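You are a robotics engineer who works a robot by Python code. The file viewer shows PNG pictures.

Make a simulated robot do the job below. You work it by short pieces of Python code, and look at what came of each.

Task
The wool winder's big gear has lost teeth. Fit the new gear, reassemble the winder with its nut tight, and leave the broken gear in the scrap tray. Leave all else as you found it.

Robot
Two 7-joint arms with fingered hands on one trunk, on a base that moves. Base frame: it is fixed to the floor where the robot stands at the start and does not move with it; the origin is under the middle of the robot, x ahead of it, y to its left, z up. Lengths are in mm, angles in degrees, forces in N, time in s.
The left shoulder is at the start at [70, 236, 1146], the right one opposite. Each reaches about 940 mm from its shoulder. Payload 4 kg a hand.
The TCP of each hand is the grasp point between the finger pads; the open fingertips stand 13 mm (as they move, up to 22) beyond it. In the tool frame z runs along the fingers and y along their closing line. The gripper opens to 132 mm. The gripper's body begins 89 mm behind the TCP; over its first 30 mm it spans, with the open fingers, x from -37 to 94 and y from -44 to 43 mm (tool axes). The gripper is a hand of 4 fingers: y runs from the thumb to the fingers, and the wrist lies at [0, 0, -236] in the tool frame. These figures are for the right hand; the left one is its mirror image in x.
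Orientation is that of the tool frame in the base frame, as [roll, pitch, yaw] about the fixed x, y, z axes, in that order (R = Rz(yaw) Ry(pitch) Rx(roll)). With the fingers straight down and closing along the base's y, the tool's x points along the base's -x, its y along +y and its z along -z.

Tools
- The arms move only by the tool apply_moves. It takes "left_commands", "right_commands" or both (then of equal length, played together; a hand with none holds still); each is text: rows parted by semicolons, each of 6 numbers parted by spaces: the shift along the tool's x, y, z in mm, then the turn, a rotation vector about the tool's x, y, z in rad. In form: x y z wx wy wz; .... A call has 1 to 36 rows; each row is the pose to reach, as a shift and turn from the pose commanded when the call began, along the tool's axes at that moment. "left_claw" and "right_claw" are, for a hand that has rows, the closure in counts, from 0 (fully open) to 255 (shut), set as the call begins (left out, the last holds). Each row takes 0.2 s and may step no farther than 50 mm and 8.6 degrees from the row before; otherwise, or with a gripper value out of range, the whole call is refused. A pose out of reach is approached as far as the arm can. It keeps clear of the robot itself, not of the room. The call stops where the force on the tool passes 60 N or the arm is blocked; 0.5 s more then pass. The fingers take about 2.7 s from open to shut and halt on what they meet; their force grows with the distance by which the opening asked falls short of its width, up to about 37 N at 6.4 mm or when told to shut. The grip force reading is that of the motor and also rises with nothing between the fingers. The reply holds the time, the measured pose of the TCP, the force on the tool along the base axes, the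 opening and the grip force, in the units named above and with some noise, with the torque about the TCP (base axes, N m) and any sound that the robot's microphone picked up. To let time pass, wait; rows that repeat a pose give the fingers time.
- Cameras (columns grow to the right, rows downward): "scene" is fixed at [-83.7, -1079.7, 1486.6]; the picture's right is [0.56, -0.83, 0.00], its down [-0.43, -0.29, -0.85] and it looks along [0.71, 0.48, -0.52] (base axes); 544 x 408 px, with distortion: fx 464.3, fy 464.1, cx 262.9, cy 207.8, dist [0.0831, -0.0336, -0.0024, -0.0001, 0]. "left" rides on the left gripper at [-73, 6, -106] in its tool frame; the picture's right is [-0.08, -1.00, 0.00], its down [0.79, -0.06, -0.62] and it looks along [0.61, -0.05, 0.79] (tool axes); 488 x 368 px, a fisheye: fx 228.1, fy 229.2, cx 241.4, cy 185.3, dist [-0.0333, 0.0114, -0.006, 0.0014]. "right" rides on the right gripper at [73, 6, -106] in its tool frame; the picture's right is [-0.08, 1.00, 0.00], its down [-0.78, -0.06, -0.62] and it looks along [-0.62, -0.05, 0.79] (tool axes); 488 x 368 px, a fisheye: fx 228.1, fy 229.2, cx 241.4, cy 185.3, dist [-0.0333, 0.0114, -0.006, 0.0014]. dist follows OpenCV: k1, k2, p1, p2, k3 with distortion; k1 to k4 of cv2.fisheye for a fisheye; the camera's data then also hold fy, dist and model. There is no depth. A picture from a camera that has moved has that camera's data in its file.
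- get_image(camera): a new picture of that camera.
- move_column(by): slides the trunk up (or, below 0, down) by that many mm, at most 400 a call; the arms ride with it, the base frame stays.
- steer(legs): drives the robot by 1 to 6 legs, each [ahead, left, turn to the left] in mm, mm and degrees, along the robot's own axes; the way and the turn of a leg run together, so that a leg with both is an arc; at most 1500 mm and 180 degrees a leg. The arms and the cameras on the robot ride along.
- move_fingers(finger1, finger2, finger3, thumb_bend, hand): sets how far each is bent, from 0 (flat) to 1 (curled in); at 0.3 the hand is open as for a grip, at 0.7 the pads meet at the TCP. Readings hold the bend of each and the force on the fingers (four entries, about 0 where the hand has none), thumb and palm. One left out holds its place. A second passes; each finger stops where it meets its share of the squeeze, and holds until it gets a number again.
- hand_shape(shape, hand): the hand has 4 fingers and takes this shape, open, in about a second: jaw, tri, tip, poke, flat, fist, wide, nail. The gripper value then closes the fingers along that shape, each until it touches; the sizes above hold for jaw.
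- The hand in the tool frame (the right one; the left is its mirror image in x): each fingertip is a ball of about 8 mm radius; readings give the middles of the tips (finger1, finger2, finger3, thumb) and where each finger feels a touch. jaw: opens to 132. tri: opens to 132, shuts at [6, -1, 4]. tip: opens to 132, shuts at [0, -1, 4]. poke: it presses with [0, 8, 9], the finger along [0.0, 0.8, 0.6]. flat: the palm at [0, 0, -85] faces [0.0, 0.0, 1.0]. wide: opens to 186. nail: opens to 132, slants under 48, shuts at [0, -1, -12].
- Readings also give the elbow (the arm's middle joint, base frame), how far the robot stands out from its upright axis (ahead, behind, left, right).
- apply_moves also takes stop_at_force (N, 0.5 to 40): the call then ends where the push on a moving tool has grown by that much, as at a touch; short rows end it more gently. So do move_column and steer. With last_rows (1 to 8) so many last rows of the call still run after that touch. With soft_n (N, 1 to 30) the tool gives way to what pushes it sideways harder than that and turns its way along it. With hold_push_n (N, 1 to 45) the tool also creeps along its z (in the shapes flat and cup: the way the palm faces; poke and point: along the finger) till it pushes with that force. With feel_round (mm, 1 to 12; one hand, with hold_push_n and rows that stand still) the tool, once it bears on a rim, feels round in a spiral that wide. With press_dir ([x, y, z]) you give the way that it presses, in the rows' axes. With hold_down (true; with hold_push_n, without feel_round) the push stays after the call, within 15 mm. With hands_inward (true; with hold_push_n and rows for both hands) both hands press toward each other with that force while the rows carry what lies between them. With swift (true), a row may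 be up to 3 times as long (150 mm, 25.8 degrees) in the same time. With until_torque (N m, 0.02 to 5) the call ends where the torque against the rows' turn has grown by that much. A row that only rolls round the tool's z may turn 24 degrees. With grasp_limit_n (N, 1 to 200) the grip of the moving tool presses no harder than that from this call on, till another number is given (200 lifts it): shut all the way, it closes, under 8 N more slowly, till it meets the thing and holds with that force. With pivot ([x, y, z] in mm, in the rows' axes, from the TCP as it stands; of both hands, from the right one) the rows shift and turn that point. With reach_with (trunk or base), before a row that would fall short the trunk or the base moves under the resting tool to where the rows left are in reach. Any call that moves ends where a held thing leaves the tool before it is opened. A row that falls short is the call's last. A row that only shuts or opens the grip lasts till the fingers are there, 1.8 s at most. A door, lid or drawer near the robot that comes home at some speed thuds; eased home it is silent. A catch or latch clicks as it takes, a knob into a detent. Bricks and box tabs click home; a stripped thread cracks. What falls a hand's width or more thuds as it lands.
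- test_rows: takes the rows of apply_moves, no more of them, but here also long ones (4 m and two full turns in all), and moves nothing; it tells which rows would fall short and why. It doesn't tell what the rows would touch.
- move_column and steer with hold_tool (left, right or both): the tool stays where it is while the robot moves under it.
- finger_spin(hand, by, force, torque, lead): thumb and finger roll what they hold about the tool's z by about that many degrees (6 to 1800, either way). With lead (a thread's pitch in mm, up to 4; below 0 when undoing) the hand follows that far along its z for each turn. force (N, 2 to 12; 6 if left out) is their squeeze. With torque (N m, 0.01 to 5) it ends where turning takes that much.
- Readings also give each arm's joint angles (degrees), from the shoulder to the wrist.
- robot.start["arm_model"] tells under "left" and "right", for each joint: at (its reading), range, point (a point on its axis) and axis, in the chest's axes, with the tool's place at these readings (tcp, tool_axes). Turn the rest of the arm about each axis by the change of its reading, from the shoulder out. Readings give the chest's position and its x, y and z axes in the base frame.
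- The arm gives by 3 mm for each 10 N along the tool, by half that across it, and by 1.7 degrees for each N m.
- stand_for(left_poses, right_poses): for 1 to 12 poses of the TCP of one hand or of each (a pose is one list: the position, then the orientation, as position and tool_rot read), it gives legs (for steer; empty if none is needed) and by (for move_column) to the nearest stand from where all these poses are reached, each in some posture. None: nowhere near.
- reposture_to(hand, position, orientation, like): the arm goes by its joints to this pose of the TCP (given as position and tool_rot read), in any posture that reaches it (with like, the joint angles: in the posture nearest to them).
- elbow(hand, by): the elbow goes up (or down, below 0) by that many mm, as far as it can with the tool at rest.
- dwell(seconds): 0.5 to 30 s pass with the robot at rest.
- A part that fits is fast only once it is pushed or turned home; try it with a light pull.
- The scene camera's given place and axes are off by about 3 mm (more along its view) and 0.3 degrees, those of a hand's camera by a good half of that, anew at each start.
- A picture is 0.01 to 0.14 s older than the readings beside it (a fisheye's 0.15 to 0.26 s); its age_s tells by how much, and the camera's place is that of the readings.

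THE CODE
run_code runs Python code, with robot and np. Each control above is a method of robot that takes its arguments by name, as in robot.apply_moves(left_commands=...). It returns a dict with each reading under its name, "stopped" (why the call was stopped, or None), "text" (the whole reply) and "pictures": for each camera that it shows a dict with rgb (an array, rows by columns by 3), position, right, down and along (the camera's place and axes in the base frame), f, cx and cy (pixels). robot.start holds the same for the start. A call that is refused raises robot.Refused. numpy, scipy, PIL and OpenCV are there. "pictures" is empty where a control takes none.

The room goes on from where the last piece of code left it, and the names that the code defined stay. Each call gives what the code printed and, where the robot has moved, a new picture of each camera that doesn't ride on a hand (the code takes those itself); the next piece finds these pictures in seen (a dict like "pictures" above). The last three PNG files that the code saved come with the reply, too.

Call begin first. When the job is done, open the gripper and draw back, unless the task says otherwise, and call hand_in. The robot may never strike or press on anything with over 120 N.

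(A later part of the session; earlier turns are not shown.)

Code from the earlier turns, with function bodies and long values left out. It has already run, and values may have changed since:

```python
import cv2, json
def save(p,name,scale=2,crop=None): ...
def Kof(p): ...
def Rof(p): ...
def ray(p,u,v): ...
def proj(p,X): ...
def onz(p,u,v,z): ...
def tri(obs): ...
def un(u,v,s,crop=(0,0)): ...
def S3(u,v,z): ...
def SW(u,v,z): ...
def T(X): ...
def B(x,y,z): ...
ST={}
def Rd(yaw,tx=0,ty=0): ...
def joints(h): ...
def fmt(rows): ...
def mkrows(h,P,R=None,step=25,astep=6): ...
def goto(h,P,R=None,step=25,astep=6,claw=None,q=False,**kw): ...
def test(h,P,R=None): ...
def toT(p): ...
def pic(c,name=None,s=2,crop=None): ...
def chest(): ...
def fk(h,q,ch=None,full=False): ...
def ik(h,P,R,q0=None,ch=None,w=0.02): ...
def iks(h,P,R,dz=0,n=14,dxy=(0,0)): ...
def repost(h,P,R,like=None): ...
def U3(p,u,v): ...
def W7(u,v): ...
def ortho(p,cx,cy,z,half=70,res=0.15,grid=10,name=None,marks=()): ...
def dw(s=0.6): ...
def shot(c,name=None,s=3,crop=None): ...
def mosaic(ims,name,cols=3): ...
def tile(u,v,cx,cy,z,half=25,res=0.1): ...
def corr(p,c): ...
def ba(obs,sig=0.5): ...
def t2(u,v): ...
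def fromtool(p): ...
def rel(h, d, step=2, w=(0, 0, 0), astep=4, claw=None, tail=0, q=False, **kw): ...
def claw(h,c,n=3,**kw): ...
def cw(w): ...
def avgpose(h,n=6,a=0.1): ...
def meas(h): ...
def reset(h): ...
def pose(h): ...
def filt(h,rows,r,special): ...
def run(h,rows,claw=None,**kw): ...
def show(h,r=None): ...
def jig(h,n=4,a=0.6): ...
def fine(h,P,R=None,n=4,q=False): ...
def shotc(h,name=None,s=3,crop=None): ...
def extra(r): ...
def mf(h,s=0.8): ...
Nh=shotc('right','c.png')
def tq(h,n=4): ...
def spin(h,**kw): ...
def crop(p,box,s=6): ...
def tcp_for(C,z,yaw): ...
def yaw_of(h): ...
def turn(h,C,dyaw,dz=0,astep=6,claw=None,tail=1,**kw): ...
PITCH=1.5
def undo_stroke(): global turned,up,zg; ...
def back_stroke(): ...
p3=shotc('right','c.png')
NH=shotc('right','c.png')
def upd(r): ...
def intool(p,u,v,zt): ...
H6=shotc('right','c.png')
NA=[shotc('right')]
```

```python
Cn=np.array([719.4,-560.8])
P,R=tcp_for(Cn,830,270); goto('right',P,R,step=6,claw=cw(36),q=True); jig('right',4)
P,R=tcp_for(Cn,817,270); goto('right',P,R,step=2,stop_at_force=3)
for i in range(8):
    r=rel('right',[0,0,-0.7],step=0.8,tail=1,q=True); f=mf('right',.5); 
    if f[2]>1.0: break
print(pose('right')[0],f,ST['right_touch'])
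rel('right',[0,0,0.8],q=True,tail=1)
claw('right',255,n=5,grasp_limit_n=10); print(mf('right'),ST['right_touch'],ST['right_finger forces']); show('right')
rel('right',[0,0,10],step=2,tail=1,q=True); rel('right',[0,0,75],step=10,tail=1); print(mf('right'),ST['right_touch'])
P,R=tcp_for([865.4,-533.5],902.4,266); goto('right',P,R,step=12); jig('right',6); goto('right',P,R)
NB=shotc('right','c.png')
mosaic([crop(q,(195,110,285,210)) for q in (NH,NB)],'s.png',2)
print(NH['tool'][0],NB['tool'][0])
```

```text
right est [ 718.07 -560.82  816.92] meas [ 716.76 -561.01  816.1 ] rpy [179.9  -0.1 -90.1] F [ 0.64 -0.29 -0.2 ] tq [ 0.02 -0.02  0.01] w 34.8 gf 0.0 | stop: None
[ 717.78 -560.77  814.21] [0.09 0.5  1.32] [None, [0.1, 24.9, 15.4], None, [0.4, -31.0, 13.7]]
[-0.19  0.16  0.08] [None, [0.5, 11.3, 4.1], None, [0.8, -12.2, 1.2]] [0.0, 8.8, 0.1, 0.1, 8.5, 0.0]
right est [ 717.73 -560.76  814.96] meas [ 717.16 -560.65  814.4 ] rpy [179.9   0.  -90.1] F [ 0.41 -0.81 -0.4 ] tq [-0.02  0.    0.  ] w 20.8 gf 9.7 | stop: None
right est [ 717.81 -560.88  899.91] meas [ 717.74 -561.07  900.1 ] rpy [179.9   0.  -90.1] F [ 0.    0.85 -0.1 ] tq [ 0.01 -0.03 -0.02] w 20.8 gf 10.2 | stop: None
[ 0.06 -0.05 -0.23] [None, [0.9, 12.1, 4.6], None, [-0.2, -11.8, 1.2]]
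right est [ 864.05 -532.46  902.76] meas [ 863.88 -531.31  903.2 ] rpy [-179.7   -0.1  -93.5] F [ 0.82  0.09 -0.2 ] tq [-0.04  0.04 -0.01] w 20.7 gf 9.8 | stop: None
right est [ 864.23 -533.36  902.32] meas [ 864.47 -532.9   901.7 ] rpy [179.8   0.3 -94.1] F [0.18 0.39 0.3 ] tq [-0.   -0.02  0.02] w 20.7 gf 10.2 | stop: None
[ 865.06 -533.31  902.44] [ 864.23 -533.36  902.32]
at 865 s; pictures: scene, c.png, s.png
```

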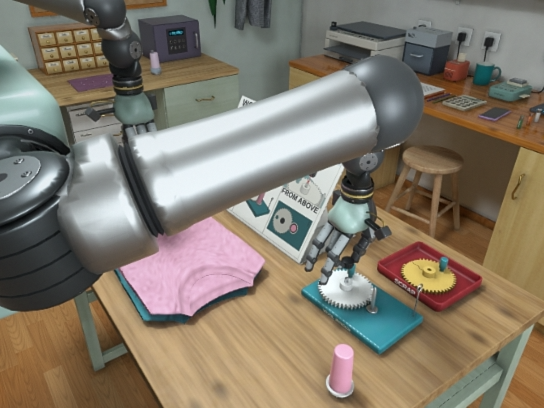

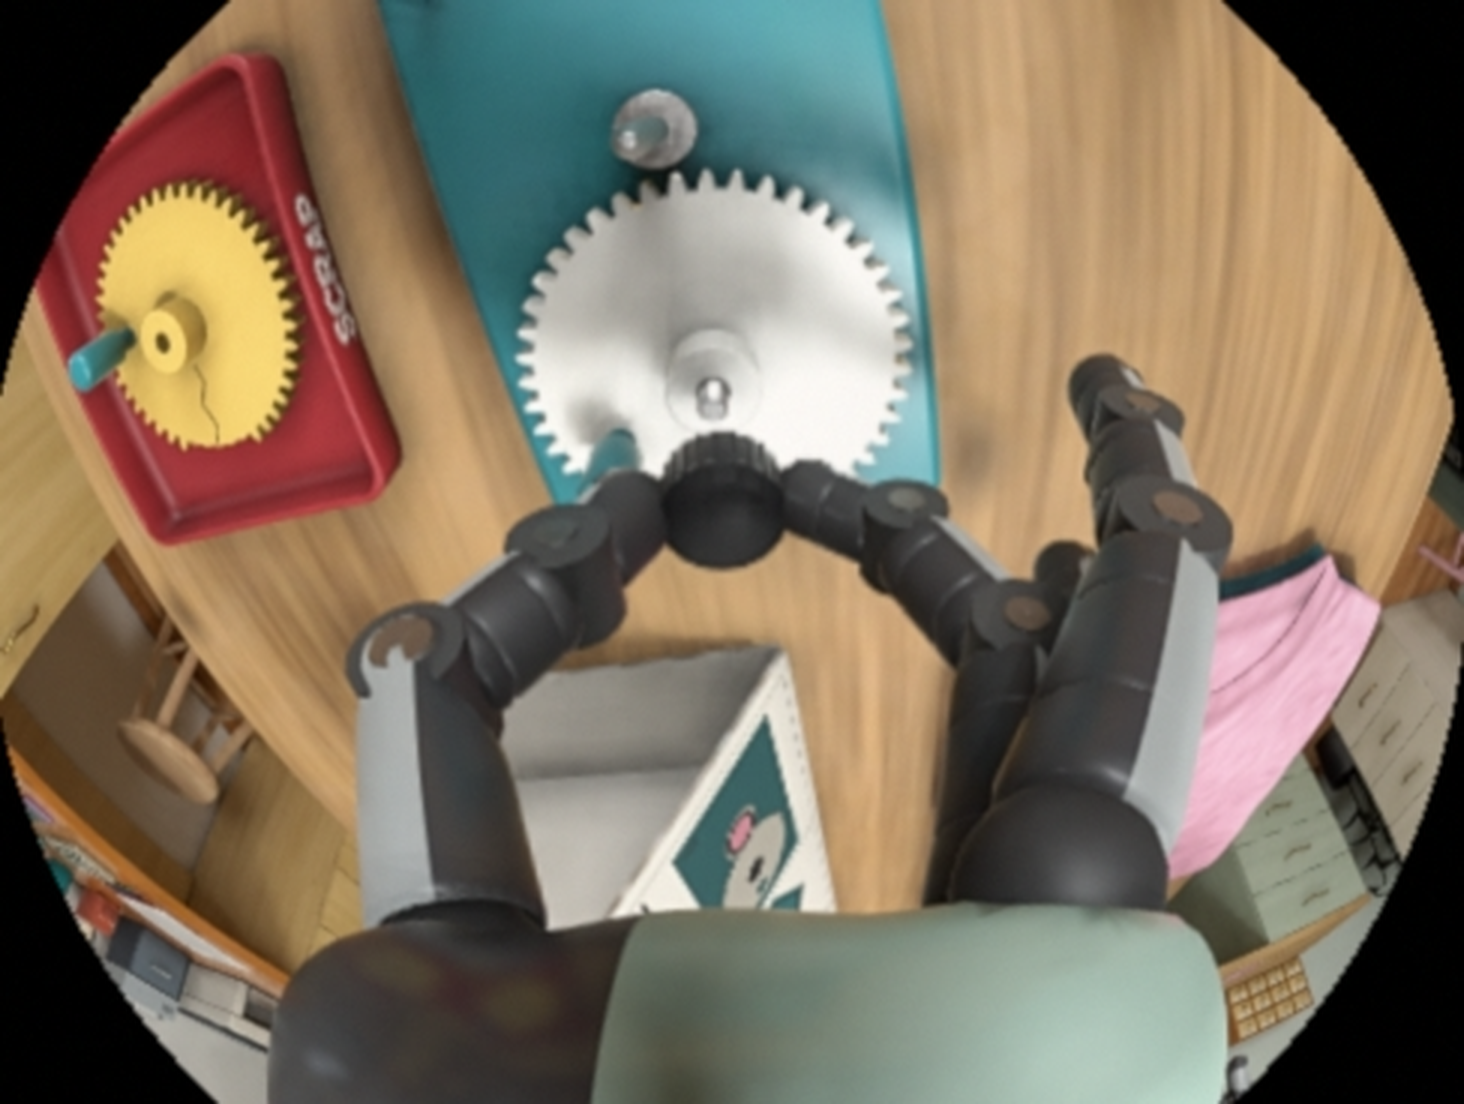

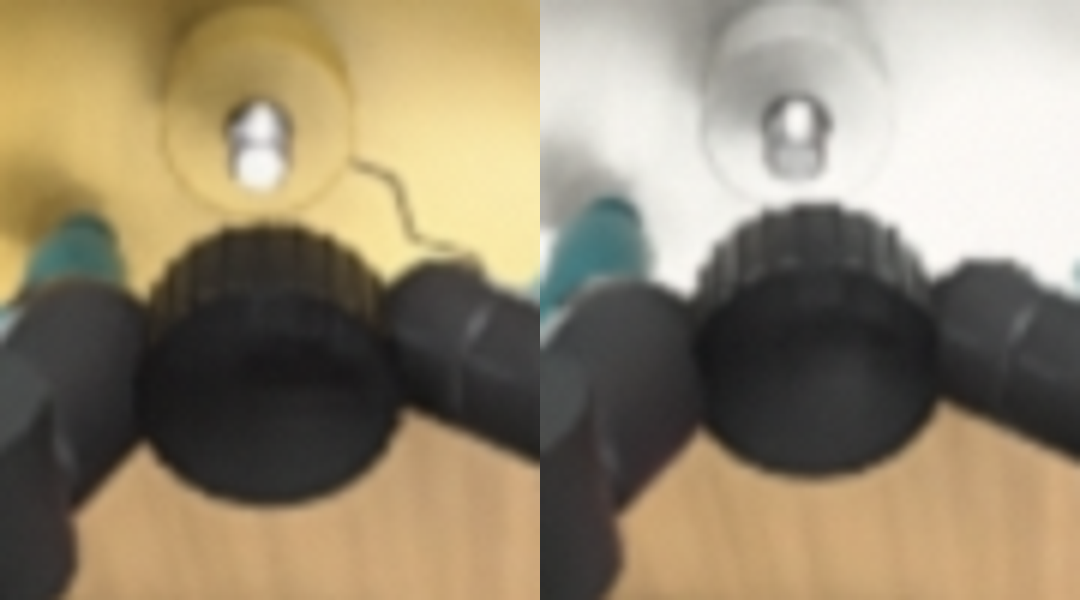

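```python
P,R=tcp_for([865.4,-533.5],876,266); goto('right',P,R,step=4); 
ims=[shotc('right') for i in range(3)]; NC=dict(ims[0]); NC['rgb']=np.mean([q['rgb'].astype(float) for q in ims],0)
def overlay(p,circles,box=(205,130,275,200),s=12,gamma=0.55):
    q=dict(p); q['rgb']=255*(np.clip(p['rgb'],0,255)/255.)**gamma
    im=np.ascontiguousarray(crop(q,box,s)); P,R=p['tool']; a=np.radians(np.arange(0,360,6))
    for c,rad,Rc in circles:
        pts=np.array(c)+rad*(np.outer(np.cos(a),Rc[:,0])+np.outer(np.sin(a),Rc[:,1]))
        uv=proj(p,P+pts@R.T); uv=(uv-[box[0],box[1]]+.5)*s-.5
        for u,v in uv: cv2.circle(im,(int(u),int(v)),1,(255,0,0),-1)
    return im
I=np.eye(3)
NH2=dict(NH); NH2['position']=NH['position']+[0,0,3.3]
mosaic([overlay(NH2,[((0.3,-0.5,11),12,I),((0.3,-0.5,-2.5),12,I)]),overlay(NC,[((0.3,0,14.7),12,I),((0.3,0,1.2),12,I)])],'s.png',2)
print(ST['right_fingertips'],ST['right_touch'])
```

```text
right est [ 864.05 -533.45  875.99] meas [ 862.86 -533.72  875.9 ] rpy [-179.8   -0.1  -94. ] F [-0.3   0.53  0.3 ] tq [-0.    0.01 -0.03] w 20.7 gf 10.3 | stop: None
[[22.8, 77.8, 3.8], [0.6, 17.6, 4.4], [-23.7, 77.8, 2.6], [0.4, -19.6, 3.3]] [None, [-0.6, 12.1, 4.3], None, [-0.4, -11.8, 2.1]]
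at 869 s; pictures: scene, s.png
```

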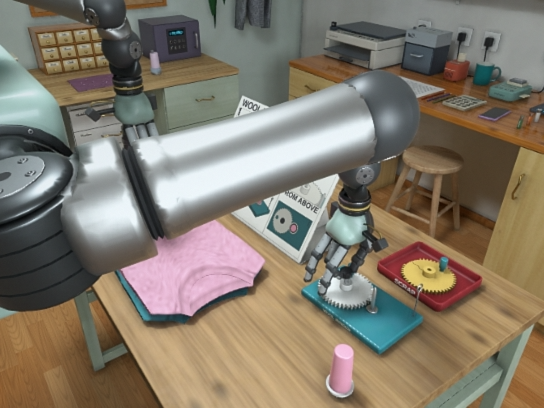

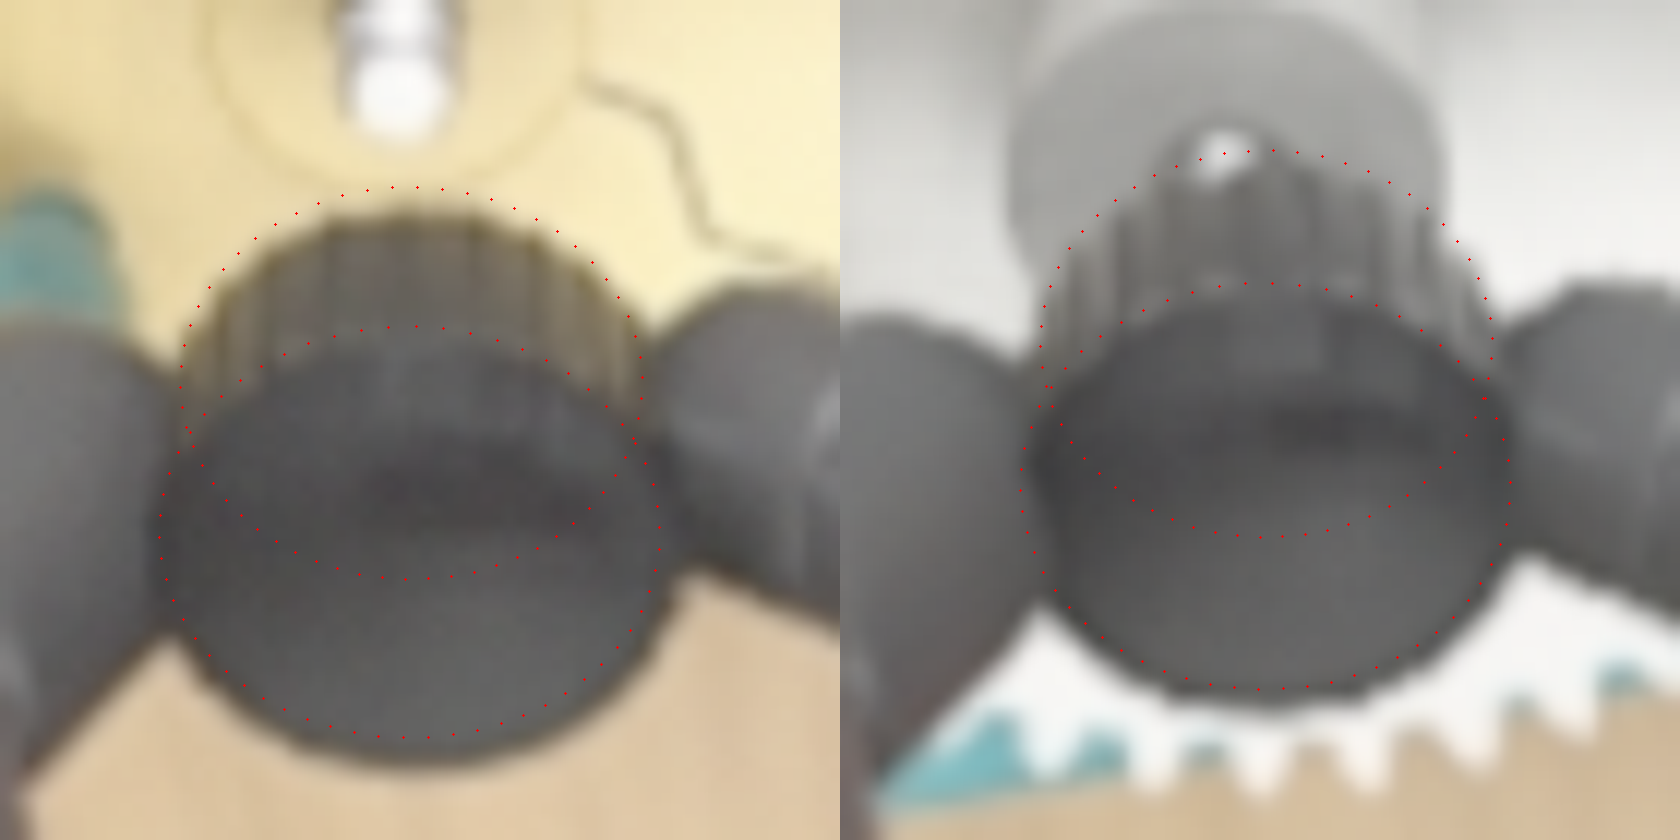

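```python
mosaic([ortho(q,866,-534,845.3,half=20,res=0.08,marks=[(865.4,-533.5,13),(865.4,-533.5,4.3)]) for q in (NB,NC,H6)],'s.png',3)
for q in (NC,):
    P,R=q['tool']; print('nut bottom at',P+R@np.array([-0.4,0.3,14.5]))
```

```text
nut bottom at [ 863.79 -533.04  861.49]
at 869 s; pictures: s.png
```

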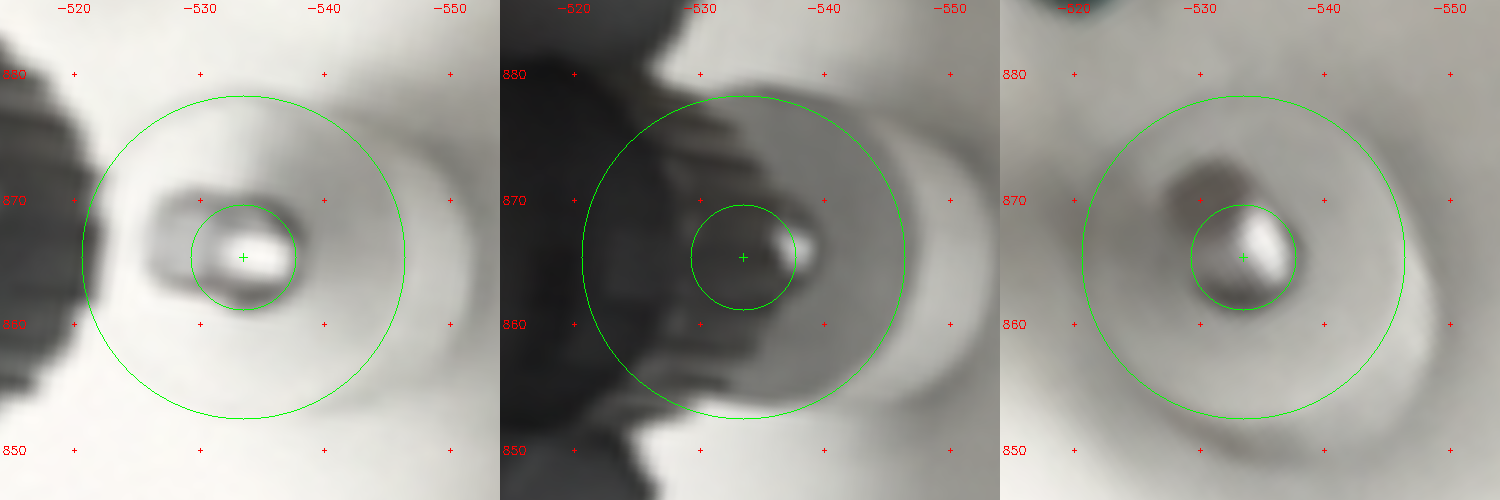

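```python
rel('right',[2.2,-1.0,-3],step=1,tail=1)
ND=shotc('right'); P,R=ND['tool']; nb=P+R@np.array([-0.4,0.3,14.5]); print(nb)
mosaic([ortho(ND,866,-534,845.3,half=20,res=0.08,marks=[(nb[0],nb[1],13),(nb[0],nb[1],4.3)]),ortho(ND,866,-534,831.3,half=70,res=0.28,marks=[(nb[0],nb[1],57.5),(nb[0],nb[1],13)],grid=20)],'s.png',2)
```

```text
right est [ 866.27 -534.5   872.93] meas [ 866.51 -534.92  872.4 ] rpy [-179.8    0.   -94. ] F [-0.78  0.67 -0.3 ] tq [-0.02 -0.01 -0.01] w 20.7 gf 10.2 | stop: None
[ 866.03 -534.09  858.43]
Traceback (most recent call last):
  File "code71", line 4, in <module>
    mosaic([ortho(ND,866,-534,845.3,half=20,res=0.08,marks=[(nb[0],nb[1],13),(nb[0],nb[1],4.3)]),ortho(ND,866,-534,831.3,half=70,res=0.28,marks=[(nb[0],nb[1],57.5),(nb[0],nb[1],13)],grid=20)],'s.png',2)
    ~~~~~~^^^^^^^^^^^^^^^^^^^^^^^^^^^^^^^^^^^^^^^^^^^^^^^^^^^^^^^^^^^^^^^^^^^^^^^^^^^^^^^^^^^^^^^^^^^^^^^^^^^^^^^^^^^^^^^^^^^^^^^^^^^^^^^^^^^^^^^^^^^^^^^^^^^^^^^^^^^^^^^^^^^^^^^^^^^^^^^^^^^^^^^^^^^^^^^^
  File "code19", line 5, in mosaic
    Image.fromarray(np.vstack([np.hstack(ims[i:i+cols]) for i in range(0,len(ims),cols)])).save(name)
                               ~~~~~~~~~^^^^^^^^^^^^^^^
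ValueError: all the input array dimensions except for the concatenation axis must match exactly, but along dimension 0, the array at index 0 has size 500 and the array at index 1 has size 499
at 871 s; pictures: scene
```

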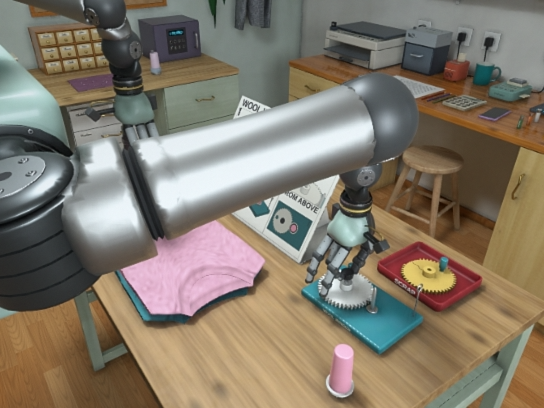

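```python
mosaic([ortho(ND,866,-534,845.3,half=25,res=0.0625,marks=[(nb[0],nb[1],13),(nb[0],nb[1],4.3)]),ortho(ND,866,-534,831.3,half=75,res=0.1875,marks=[(nb[0],nb[1],57.5),(nb[0],nb[1],13)],grid=20)],'s.png',2)
```

```text
at 871 s; pictures: s.png
```

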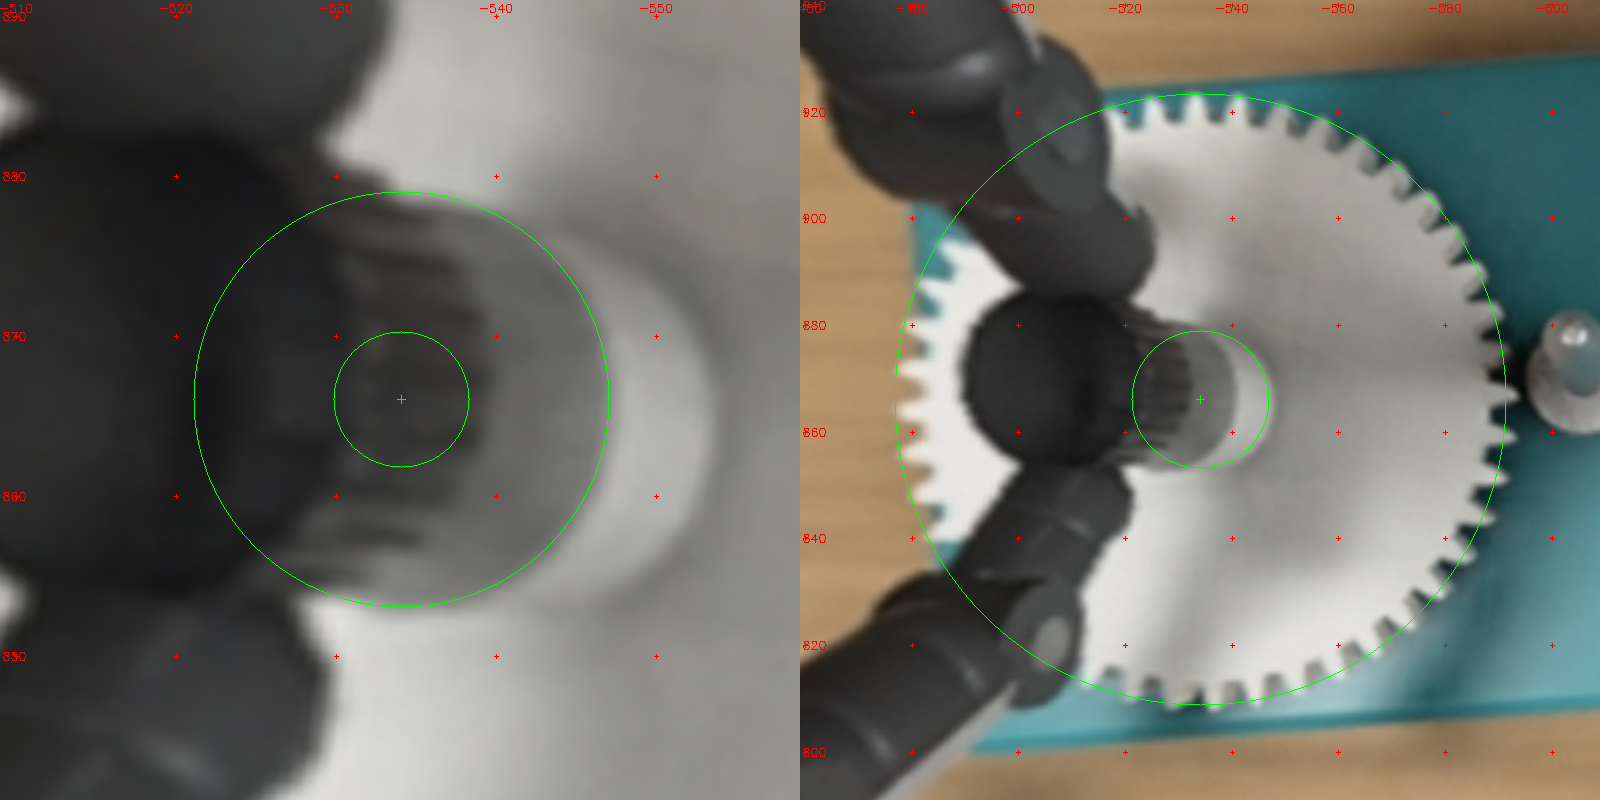

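```python
rel('right',[-0.2,-0.2,-1],tail=1,q=True)
for i in range(14):
    r=rel('right',[0,0,-0.7],step=1,tail=1,q=True); f=mf('right',.5); print(pose('right')[0],f,ST['right_touch'])
    if f[2]>1.5 or np.linalg.norm(f[:2])>3.5: break
NE=shotc('right')
mosaic([crop(q,(195,110,285,210)) for q in (ND,NE,p3)],'s.png',3)
```

```text
[ 866.21 -534.53  871.05] [ 0.24 -0.07  0.  ] [None, [-0.3, 11.6, 4.4], None, [0.1, -12.0, 2.3]]
[ 866.19 -534.36  870.3 ] [-0.12  0.14 -0.21] [None, [0.2, 12.3, 4.8], None, [-0.1, -12.1, 1.5]]
[ 866.17 -534.21  869.61] [-0.27  0.26  0.05] [None, [0.8, 12.3, 3.7], None, [0.0, -12.2, 1.7]]
[ 866.11 -534.19  868.88] [-0.14  0.08 -0.36] [None, [0.6, 12.5, 4.2], None, [-0.6, -11.1, 1.8]]
[ 866.12 -534.23  868.17] [ 0.22 -0.63 -0.05] [None, [-0.6, 12.6, 3.6], None, [0.0, -11.5, 1.8]]
[ 866.06 -534.23  867.43] [-0.14 -0.14 -0.04] [None, [-0.1, 11.9, 4.4], None, [-0.6, -12.3, 1.5]]
[ 866.01 -534.25  866.74] [-0.43 -0.75  0.  ] [None, [0.4, 11.8, 4.1], None, [0.6, -12.4, 1.8]]
[ 866.06 -534.19  866.01] [ 1.4  -0.92  0.19] [None, [-0.3, 11.3, 3.9], None, [-0.4, -13.1, 1.6]]
[ 866.08 -534.16  865.29] [ 2.88 -0.18  0.5 ] [None, [0.4, 10.9, 4.3], None, [0.2, -12.8, 2.2]]
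[ 866.01 -534.13  864.63] [ 2.03  1.25 -0.58] [None, [0.1, 10.5, 3.4], None, [-0.6, -12.5, 1.0]]
[ 865.93 -534.11  863.98] [2.03 2.52 1.41] [None, [0.1, 11.7, 4.7], None, [0.0, -12.0, 1.0]]
[ 865.93 -534.11  863.28] [2.08 2.88 3.1 ] [None, [0.9, 10.9, 4.0], None, [0.7, -13.0, 1.5]]
at 884 s; pictures: scene, s.png
```

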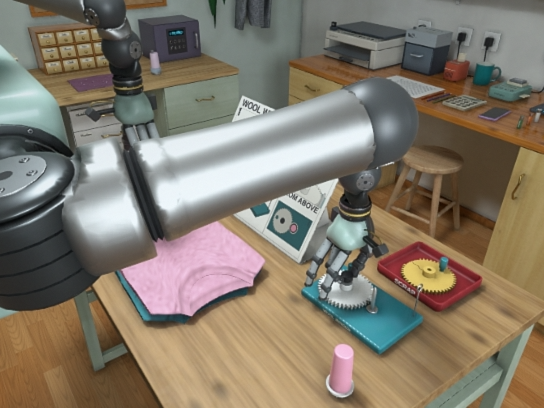

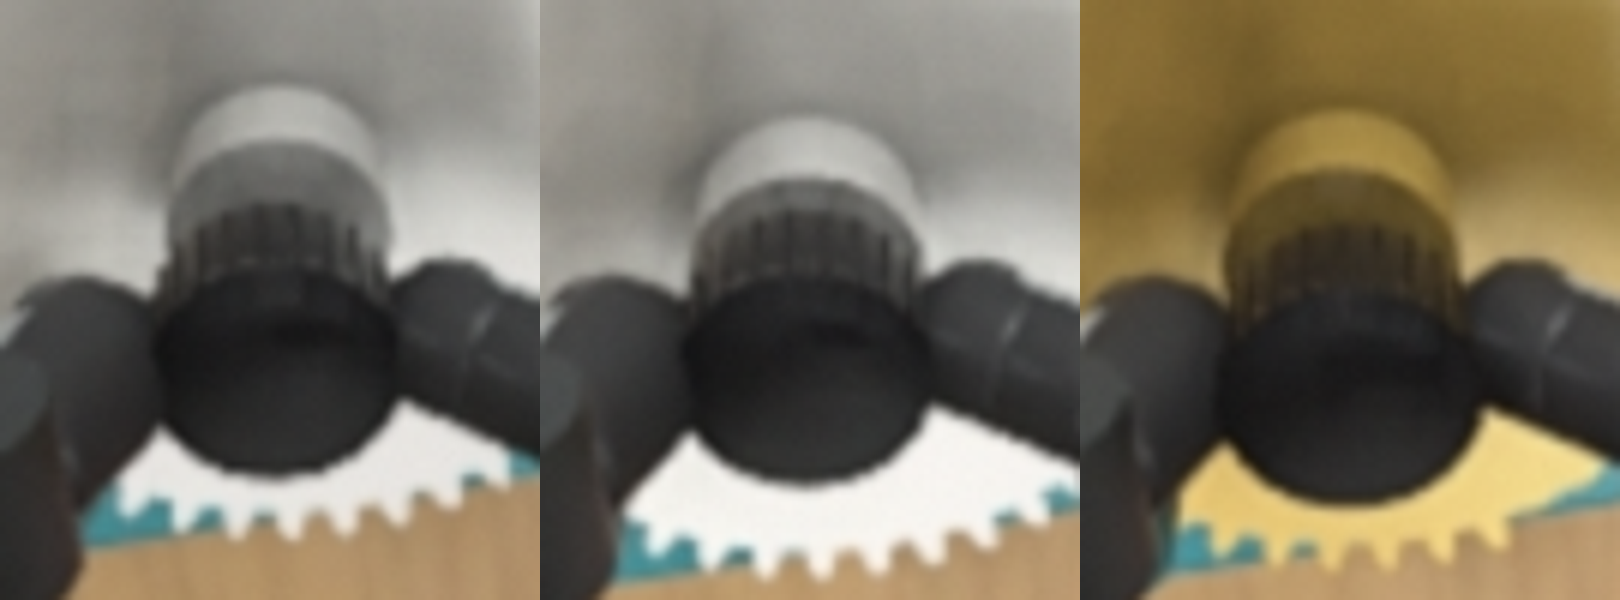

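```python
rel('right',[0.3,0.4,0],tail=1,q=True); print(mf('right'))
P,R=pose('right'); C=(P+R@np.array([0,-0.8,0]))[:2]; print(C)
for k in range(4):
    r=turn('right',C,-22,-PITCH*22/360,astep=4); t,f=tq('right',2); print(round(yaw_of('right')),pose('right')[0],'F',f,'tq',t.round(3),ST['right_touch'],r['stopped'])
    if abs(t[2])>0.12 or np.linalg.norm(f)>7: break
NF=shotc('right')
mosaic([crop(q,(195,110,285,210)) for q in (NE,NF)],'s.png',2)
```

```text
[1.89 2.57 2.72]
[ 867.03 -533.76]
244 [ 866.42 -533.44  863.04] F [-0.91  0.8   2.67] tq [0.04 0.04 0.01] [None, [-0.4, 11.1, 3.4], None, [0.1, -12.6, 0.7]] None
222 [ 866.7  -533.29  862.74] F [ 1.27 -0.76  2.67] tq [0.05 0.03 0.  ] [None, [-0.7, 11.4, 4.5], None, [-0.5, -12.7, 2.5]] None
200 [ 866.9  -533.2   862.65] F [-0.79 -1.09  5.12] tq [0.07 0.04 0.03] [None, [0.2, 11.7, 5.2], None, [0.1, -12.5, 2.1]] None
178 [ 867.31 -533.27  862.75] F [-0.74 -1.07  3.05] tq [0.07 0.02 0.02] [None, [0.3, 11.2, 4.9], None, [0.2, -13.4, 2.0]] None
at 896 s; pictures: scene, s.png
```

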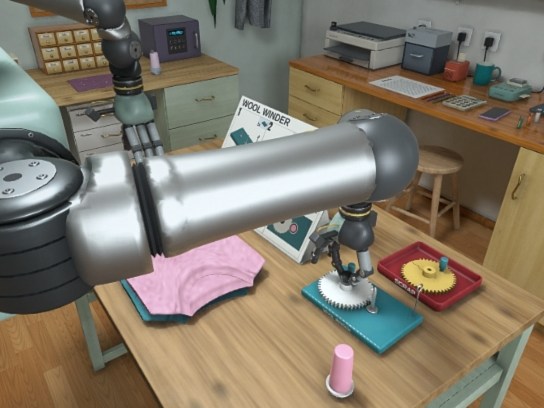

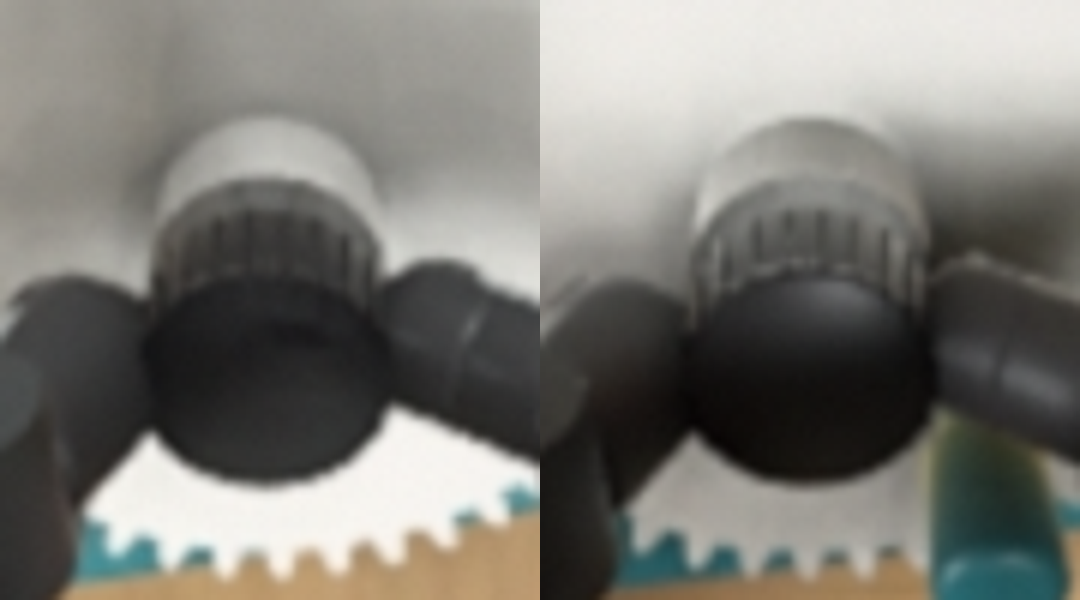

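```python
def pulltest(n=6):
    up=0; fs=[]; held=False
    for i in range(n):
        rel('right',[0,0,0.8],step=.8,q=True,tail=1); up+=.8; f=mf('right',.5); fs.append(round(float(f[2]),1))
        if f[2]<-1.6: held=True; break
    return held,up,fs
held,up,fs=pulltest(); print(held,up,fs)
rel('right',[0,0,-(up-0.8)],step=.8,q=True,tail=1); print(mf('right'),pose('right')[0])
```

```text
True 2.4000000000000004 [2.9, -0.1, -2.0]
[ 0.61 -1.55  2.01] [ 867.22 -533.67  863.54]
at 902 s; pictures: scene
```

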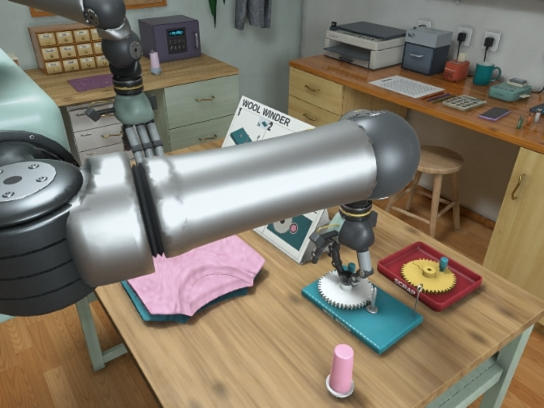

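```python
C=np.array([866.6,-533.9]); zg=860.3; turned=88
def do_stroke(limit=10):
    global zg,turned
    claw('right',cw(33),n=3)
    turn('right',C,266-yaw_of('right'),0,astep=8); P,R=tcp_for(C,zg,266); goto('right',P,R,q=True,step=2)
    claw('right',255,n=4,grasp_limit_n=limit); f0=mf('right',.5); t0=ST['right_touch']
    r=turn('right',C,-88,-PITCH*88/360,astep=5,until_torque=0.15); t,f1=tq('right',2); d=266-yaw_of('right'); zg-=PITCH*d/360; turned+=d
    print(round(turned),'z',round(zg,1),'f0',f0,'f1',f1,'tz',t[2].round(3),'w',ST['right_gripper_width'],t0[1],t0[3],r['stopped'])
    return r['stopped'],t[2],max(np.linalg.norm(f0),np.linalg.norm(f1))
for k in range(7):
    s,tz,fm=do_stroke()
    if s or tz>0.09 or fm>6: break
NG=shotc('right','c.png')
mosaic([crop(q,(195,110,285,210)) for q in (NF,NG)],'s.png',2)
```

```text
176 z 859.9 f0 [2.46 0.12 0.14] f1 [ 1.04 -2.14 -0.22] tz 0.015 w 17.8 [0.3, 8.7, 5.1] [-0.3, -14.5, 4.4] None
264 z 859.6 f0 [ 0.95  0.38 -0.2 ] f1 [-1.25 -1.03 -0.14] tz 0.035 w 19.7 [-0.5, 10.5, 4.3] [0.3, -12.1, 3.1] None
352 z 859.2 f0 [ 1.94  0.52 -0.06] f1 [ 1.15 -2.02  0.08] tz 0.05 w 19.4 [-0.2, 9.6, 6.0] [0.8, -12.9, 4.8] None
440 z 858.8 f0 [ 0.48 -0.01 -0.03] f1 [ 0.63 -2.15  1.4 ] tz 0.05 w 19.3 [-0.3, 11.9, 4.4] [1.0, -11.8, 4.1] None
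528 z 858.5 f0 [-0.24 -0.13  0.32] f1 [-2.26 -0.7  -0.1 ] tz 0.045 w 20.9 [-1.6, 12.9, 4.9] [1.7, -12.0, 3.4] None
616 z 858.1 f0 [ 0.6  -0.62  0.22] f1 [ 1.24 -2.17 -0.17] tz 0.03 w 20.7 [-2.0, 11.0, 5.1] [1.0, -12.4, 3.0] None
704 z 857.7 f0 [ 1.16 -0.02 -0.38] f1 [-0.69 -0.4  -0.07] tz 0.015 w 18.0 [-0.3, 9.7, 5.1] [1.0, -13.4, 4.2] None
at 995 s; pictures: scene, c.png, s.png
```

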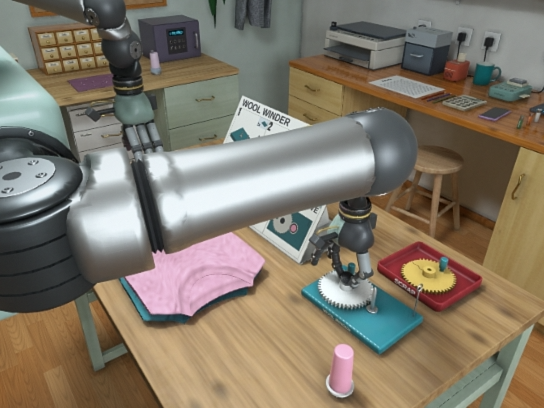

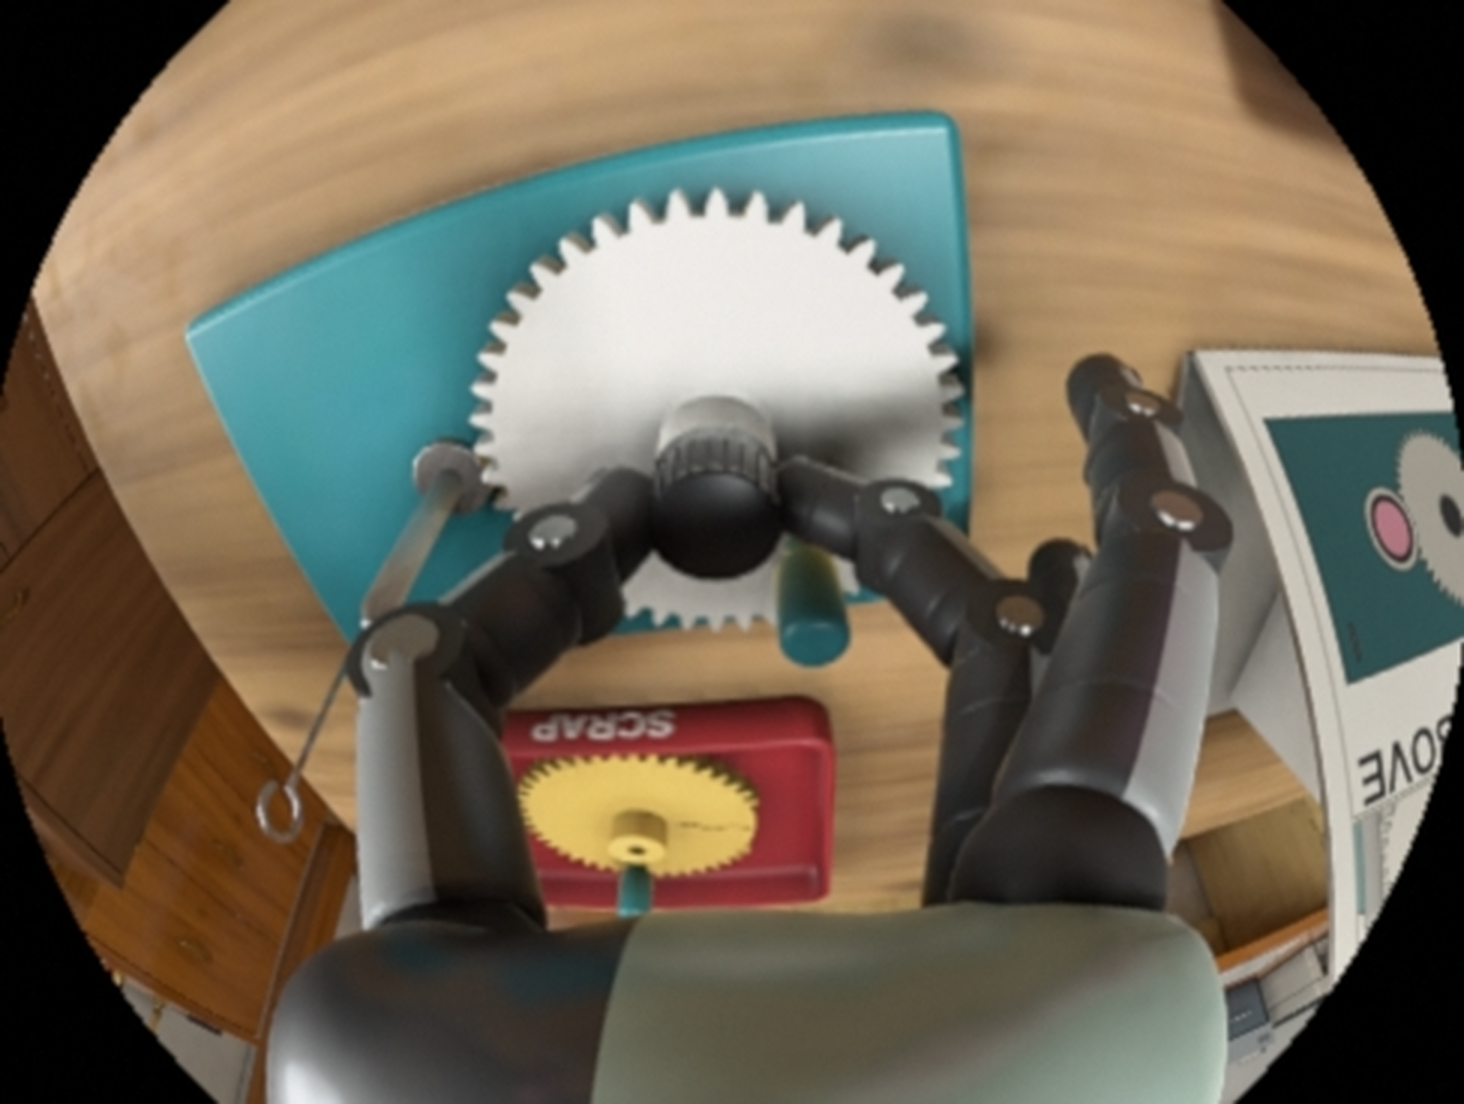

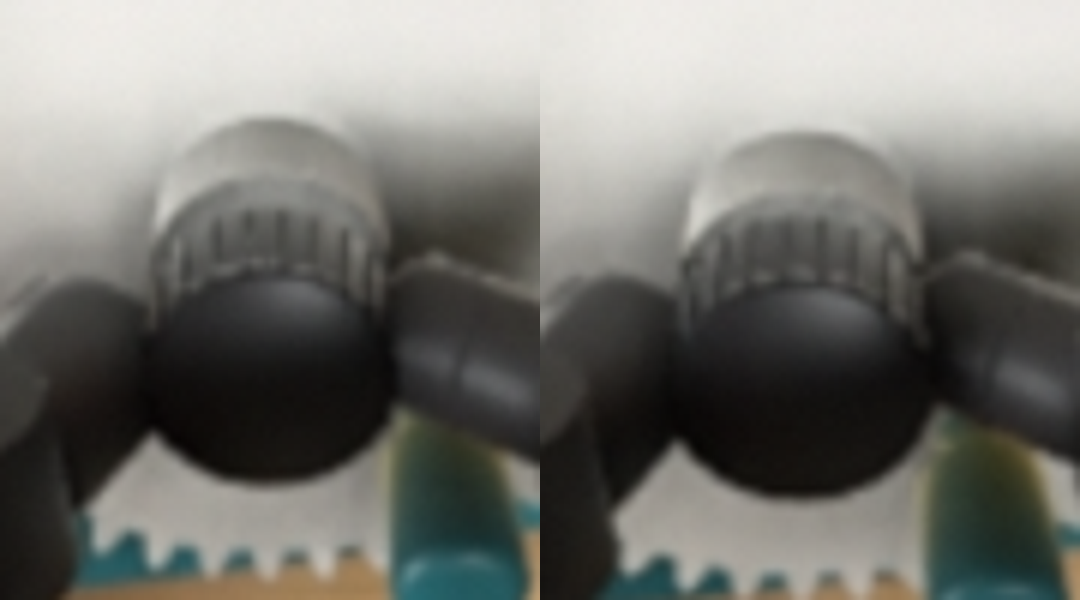

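```python
for k in range(11):
    s,tz,fm=do_stroke(12)
    if s or tz>0.09 or fm>6: break
NI=shotc('right','c.png')
mosaic([crop(q,(195,110,285,210)) for q in (NG,NI,Nh)],'s.png',3)
```

```text
792 z 857.4 f0 [ 0.82  0.09 -0.31] f1 [ 2.26 -2.64  0.46] tz -0.005 w 17.2 [-0.9, 12.1, 5.0] [1.2, -11.9, 2.8] None
880 z 857.0 f0 [ 1.53  0.1  -0.12] f1 [ 0.83 -2.49  0.2 ] tz 0.025 w 19.1 [-0.3, 10.4, 5.0] [1.4, -13.5, 3.2] None
968 z 856.6 f0 [ 0.33 -0.2   0.07] f1 [ 1.32 -2.23 -0.11] tz 0.01 w 20.1 [-1.0, 11.5, 5.0] [0.4, -13.3, 2.6] None
1056 z 856.3 f0 [ 0.33  1.52 -0.03] f1 [1.43 2.21 0.06] tz 0.02 w 20.0 [-1.1, 12.0, 5.8] [0.9, -12.0, 2.7] None
1144 z 855.9 f0 [ 0.77  0.14 -0.31] f1 [ 0.38 -2.63  0.05] tz 0.03 w 19.1 [-1.4, 12.3, 4.6] [1.2, -12.2, 2.9] None
1232 z 855.5 f0 [ 0.52 -0.21  0.16] f1 [ 0.87 -2.64  0.15] tz 0.0 w 20.7 [-1.1, 12.2, 4.9] [0.6, -12.8, 2.5] None
1320 z 855.2 f0 [ 1.16 -0.02  0.23] f1 [ 1.2  -2.38  0.02] tz 0.035 w 20.4 [-1.0, 12.2, 4.8] [0.8, -12.2, 3.4] None
1408 z 854.8 f0 [-0.63 -1.44  0.07] f1 [-0.53  2.19 -0.08] tz 0.11 w 18.7 [-0.4, 10.8, 4.8] [1.1, -12.5, 3.9] None
at 1098 s; pictures: scene, c.png, s.png
```

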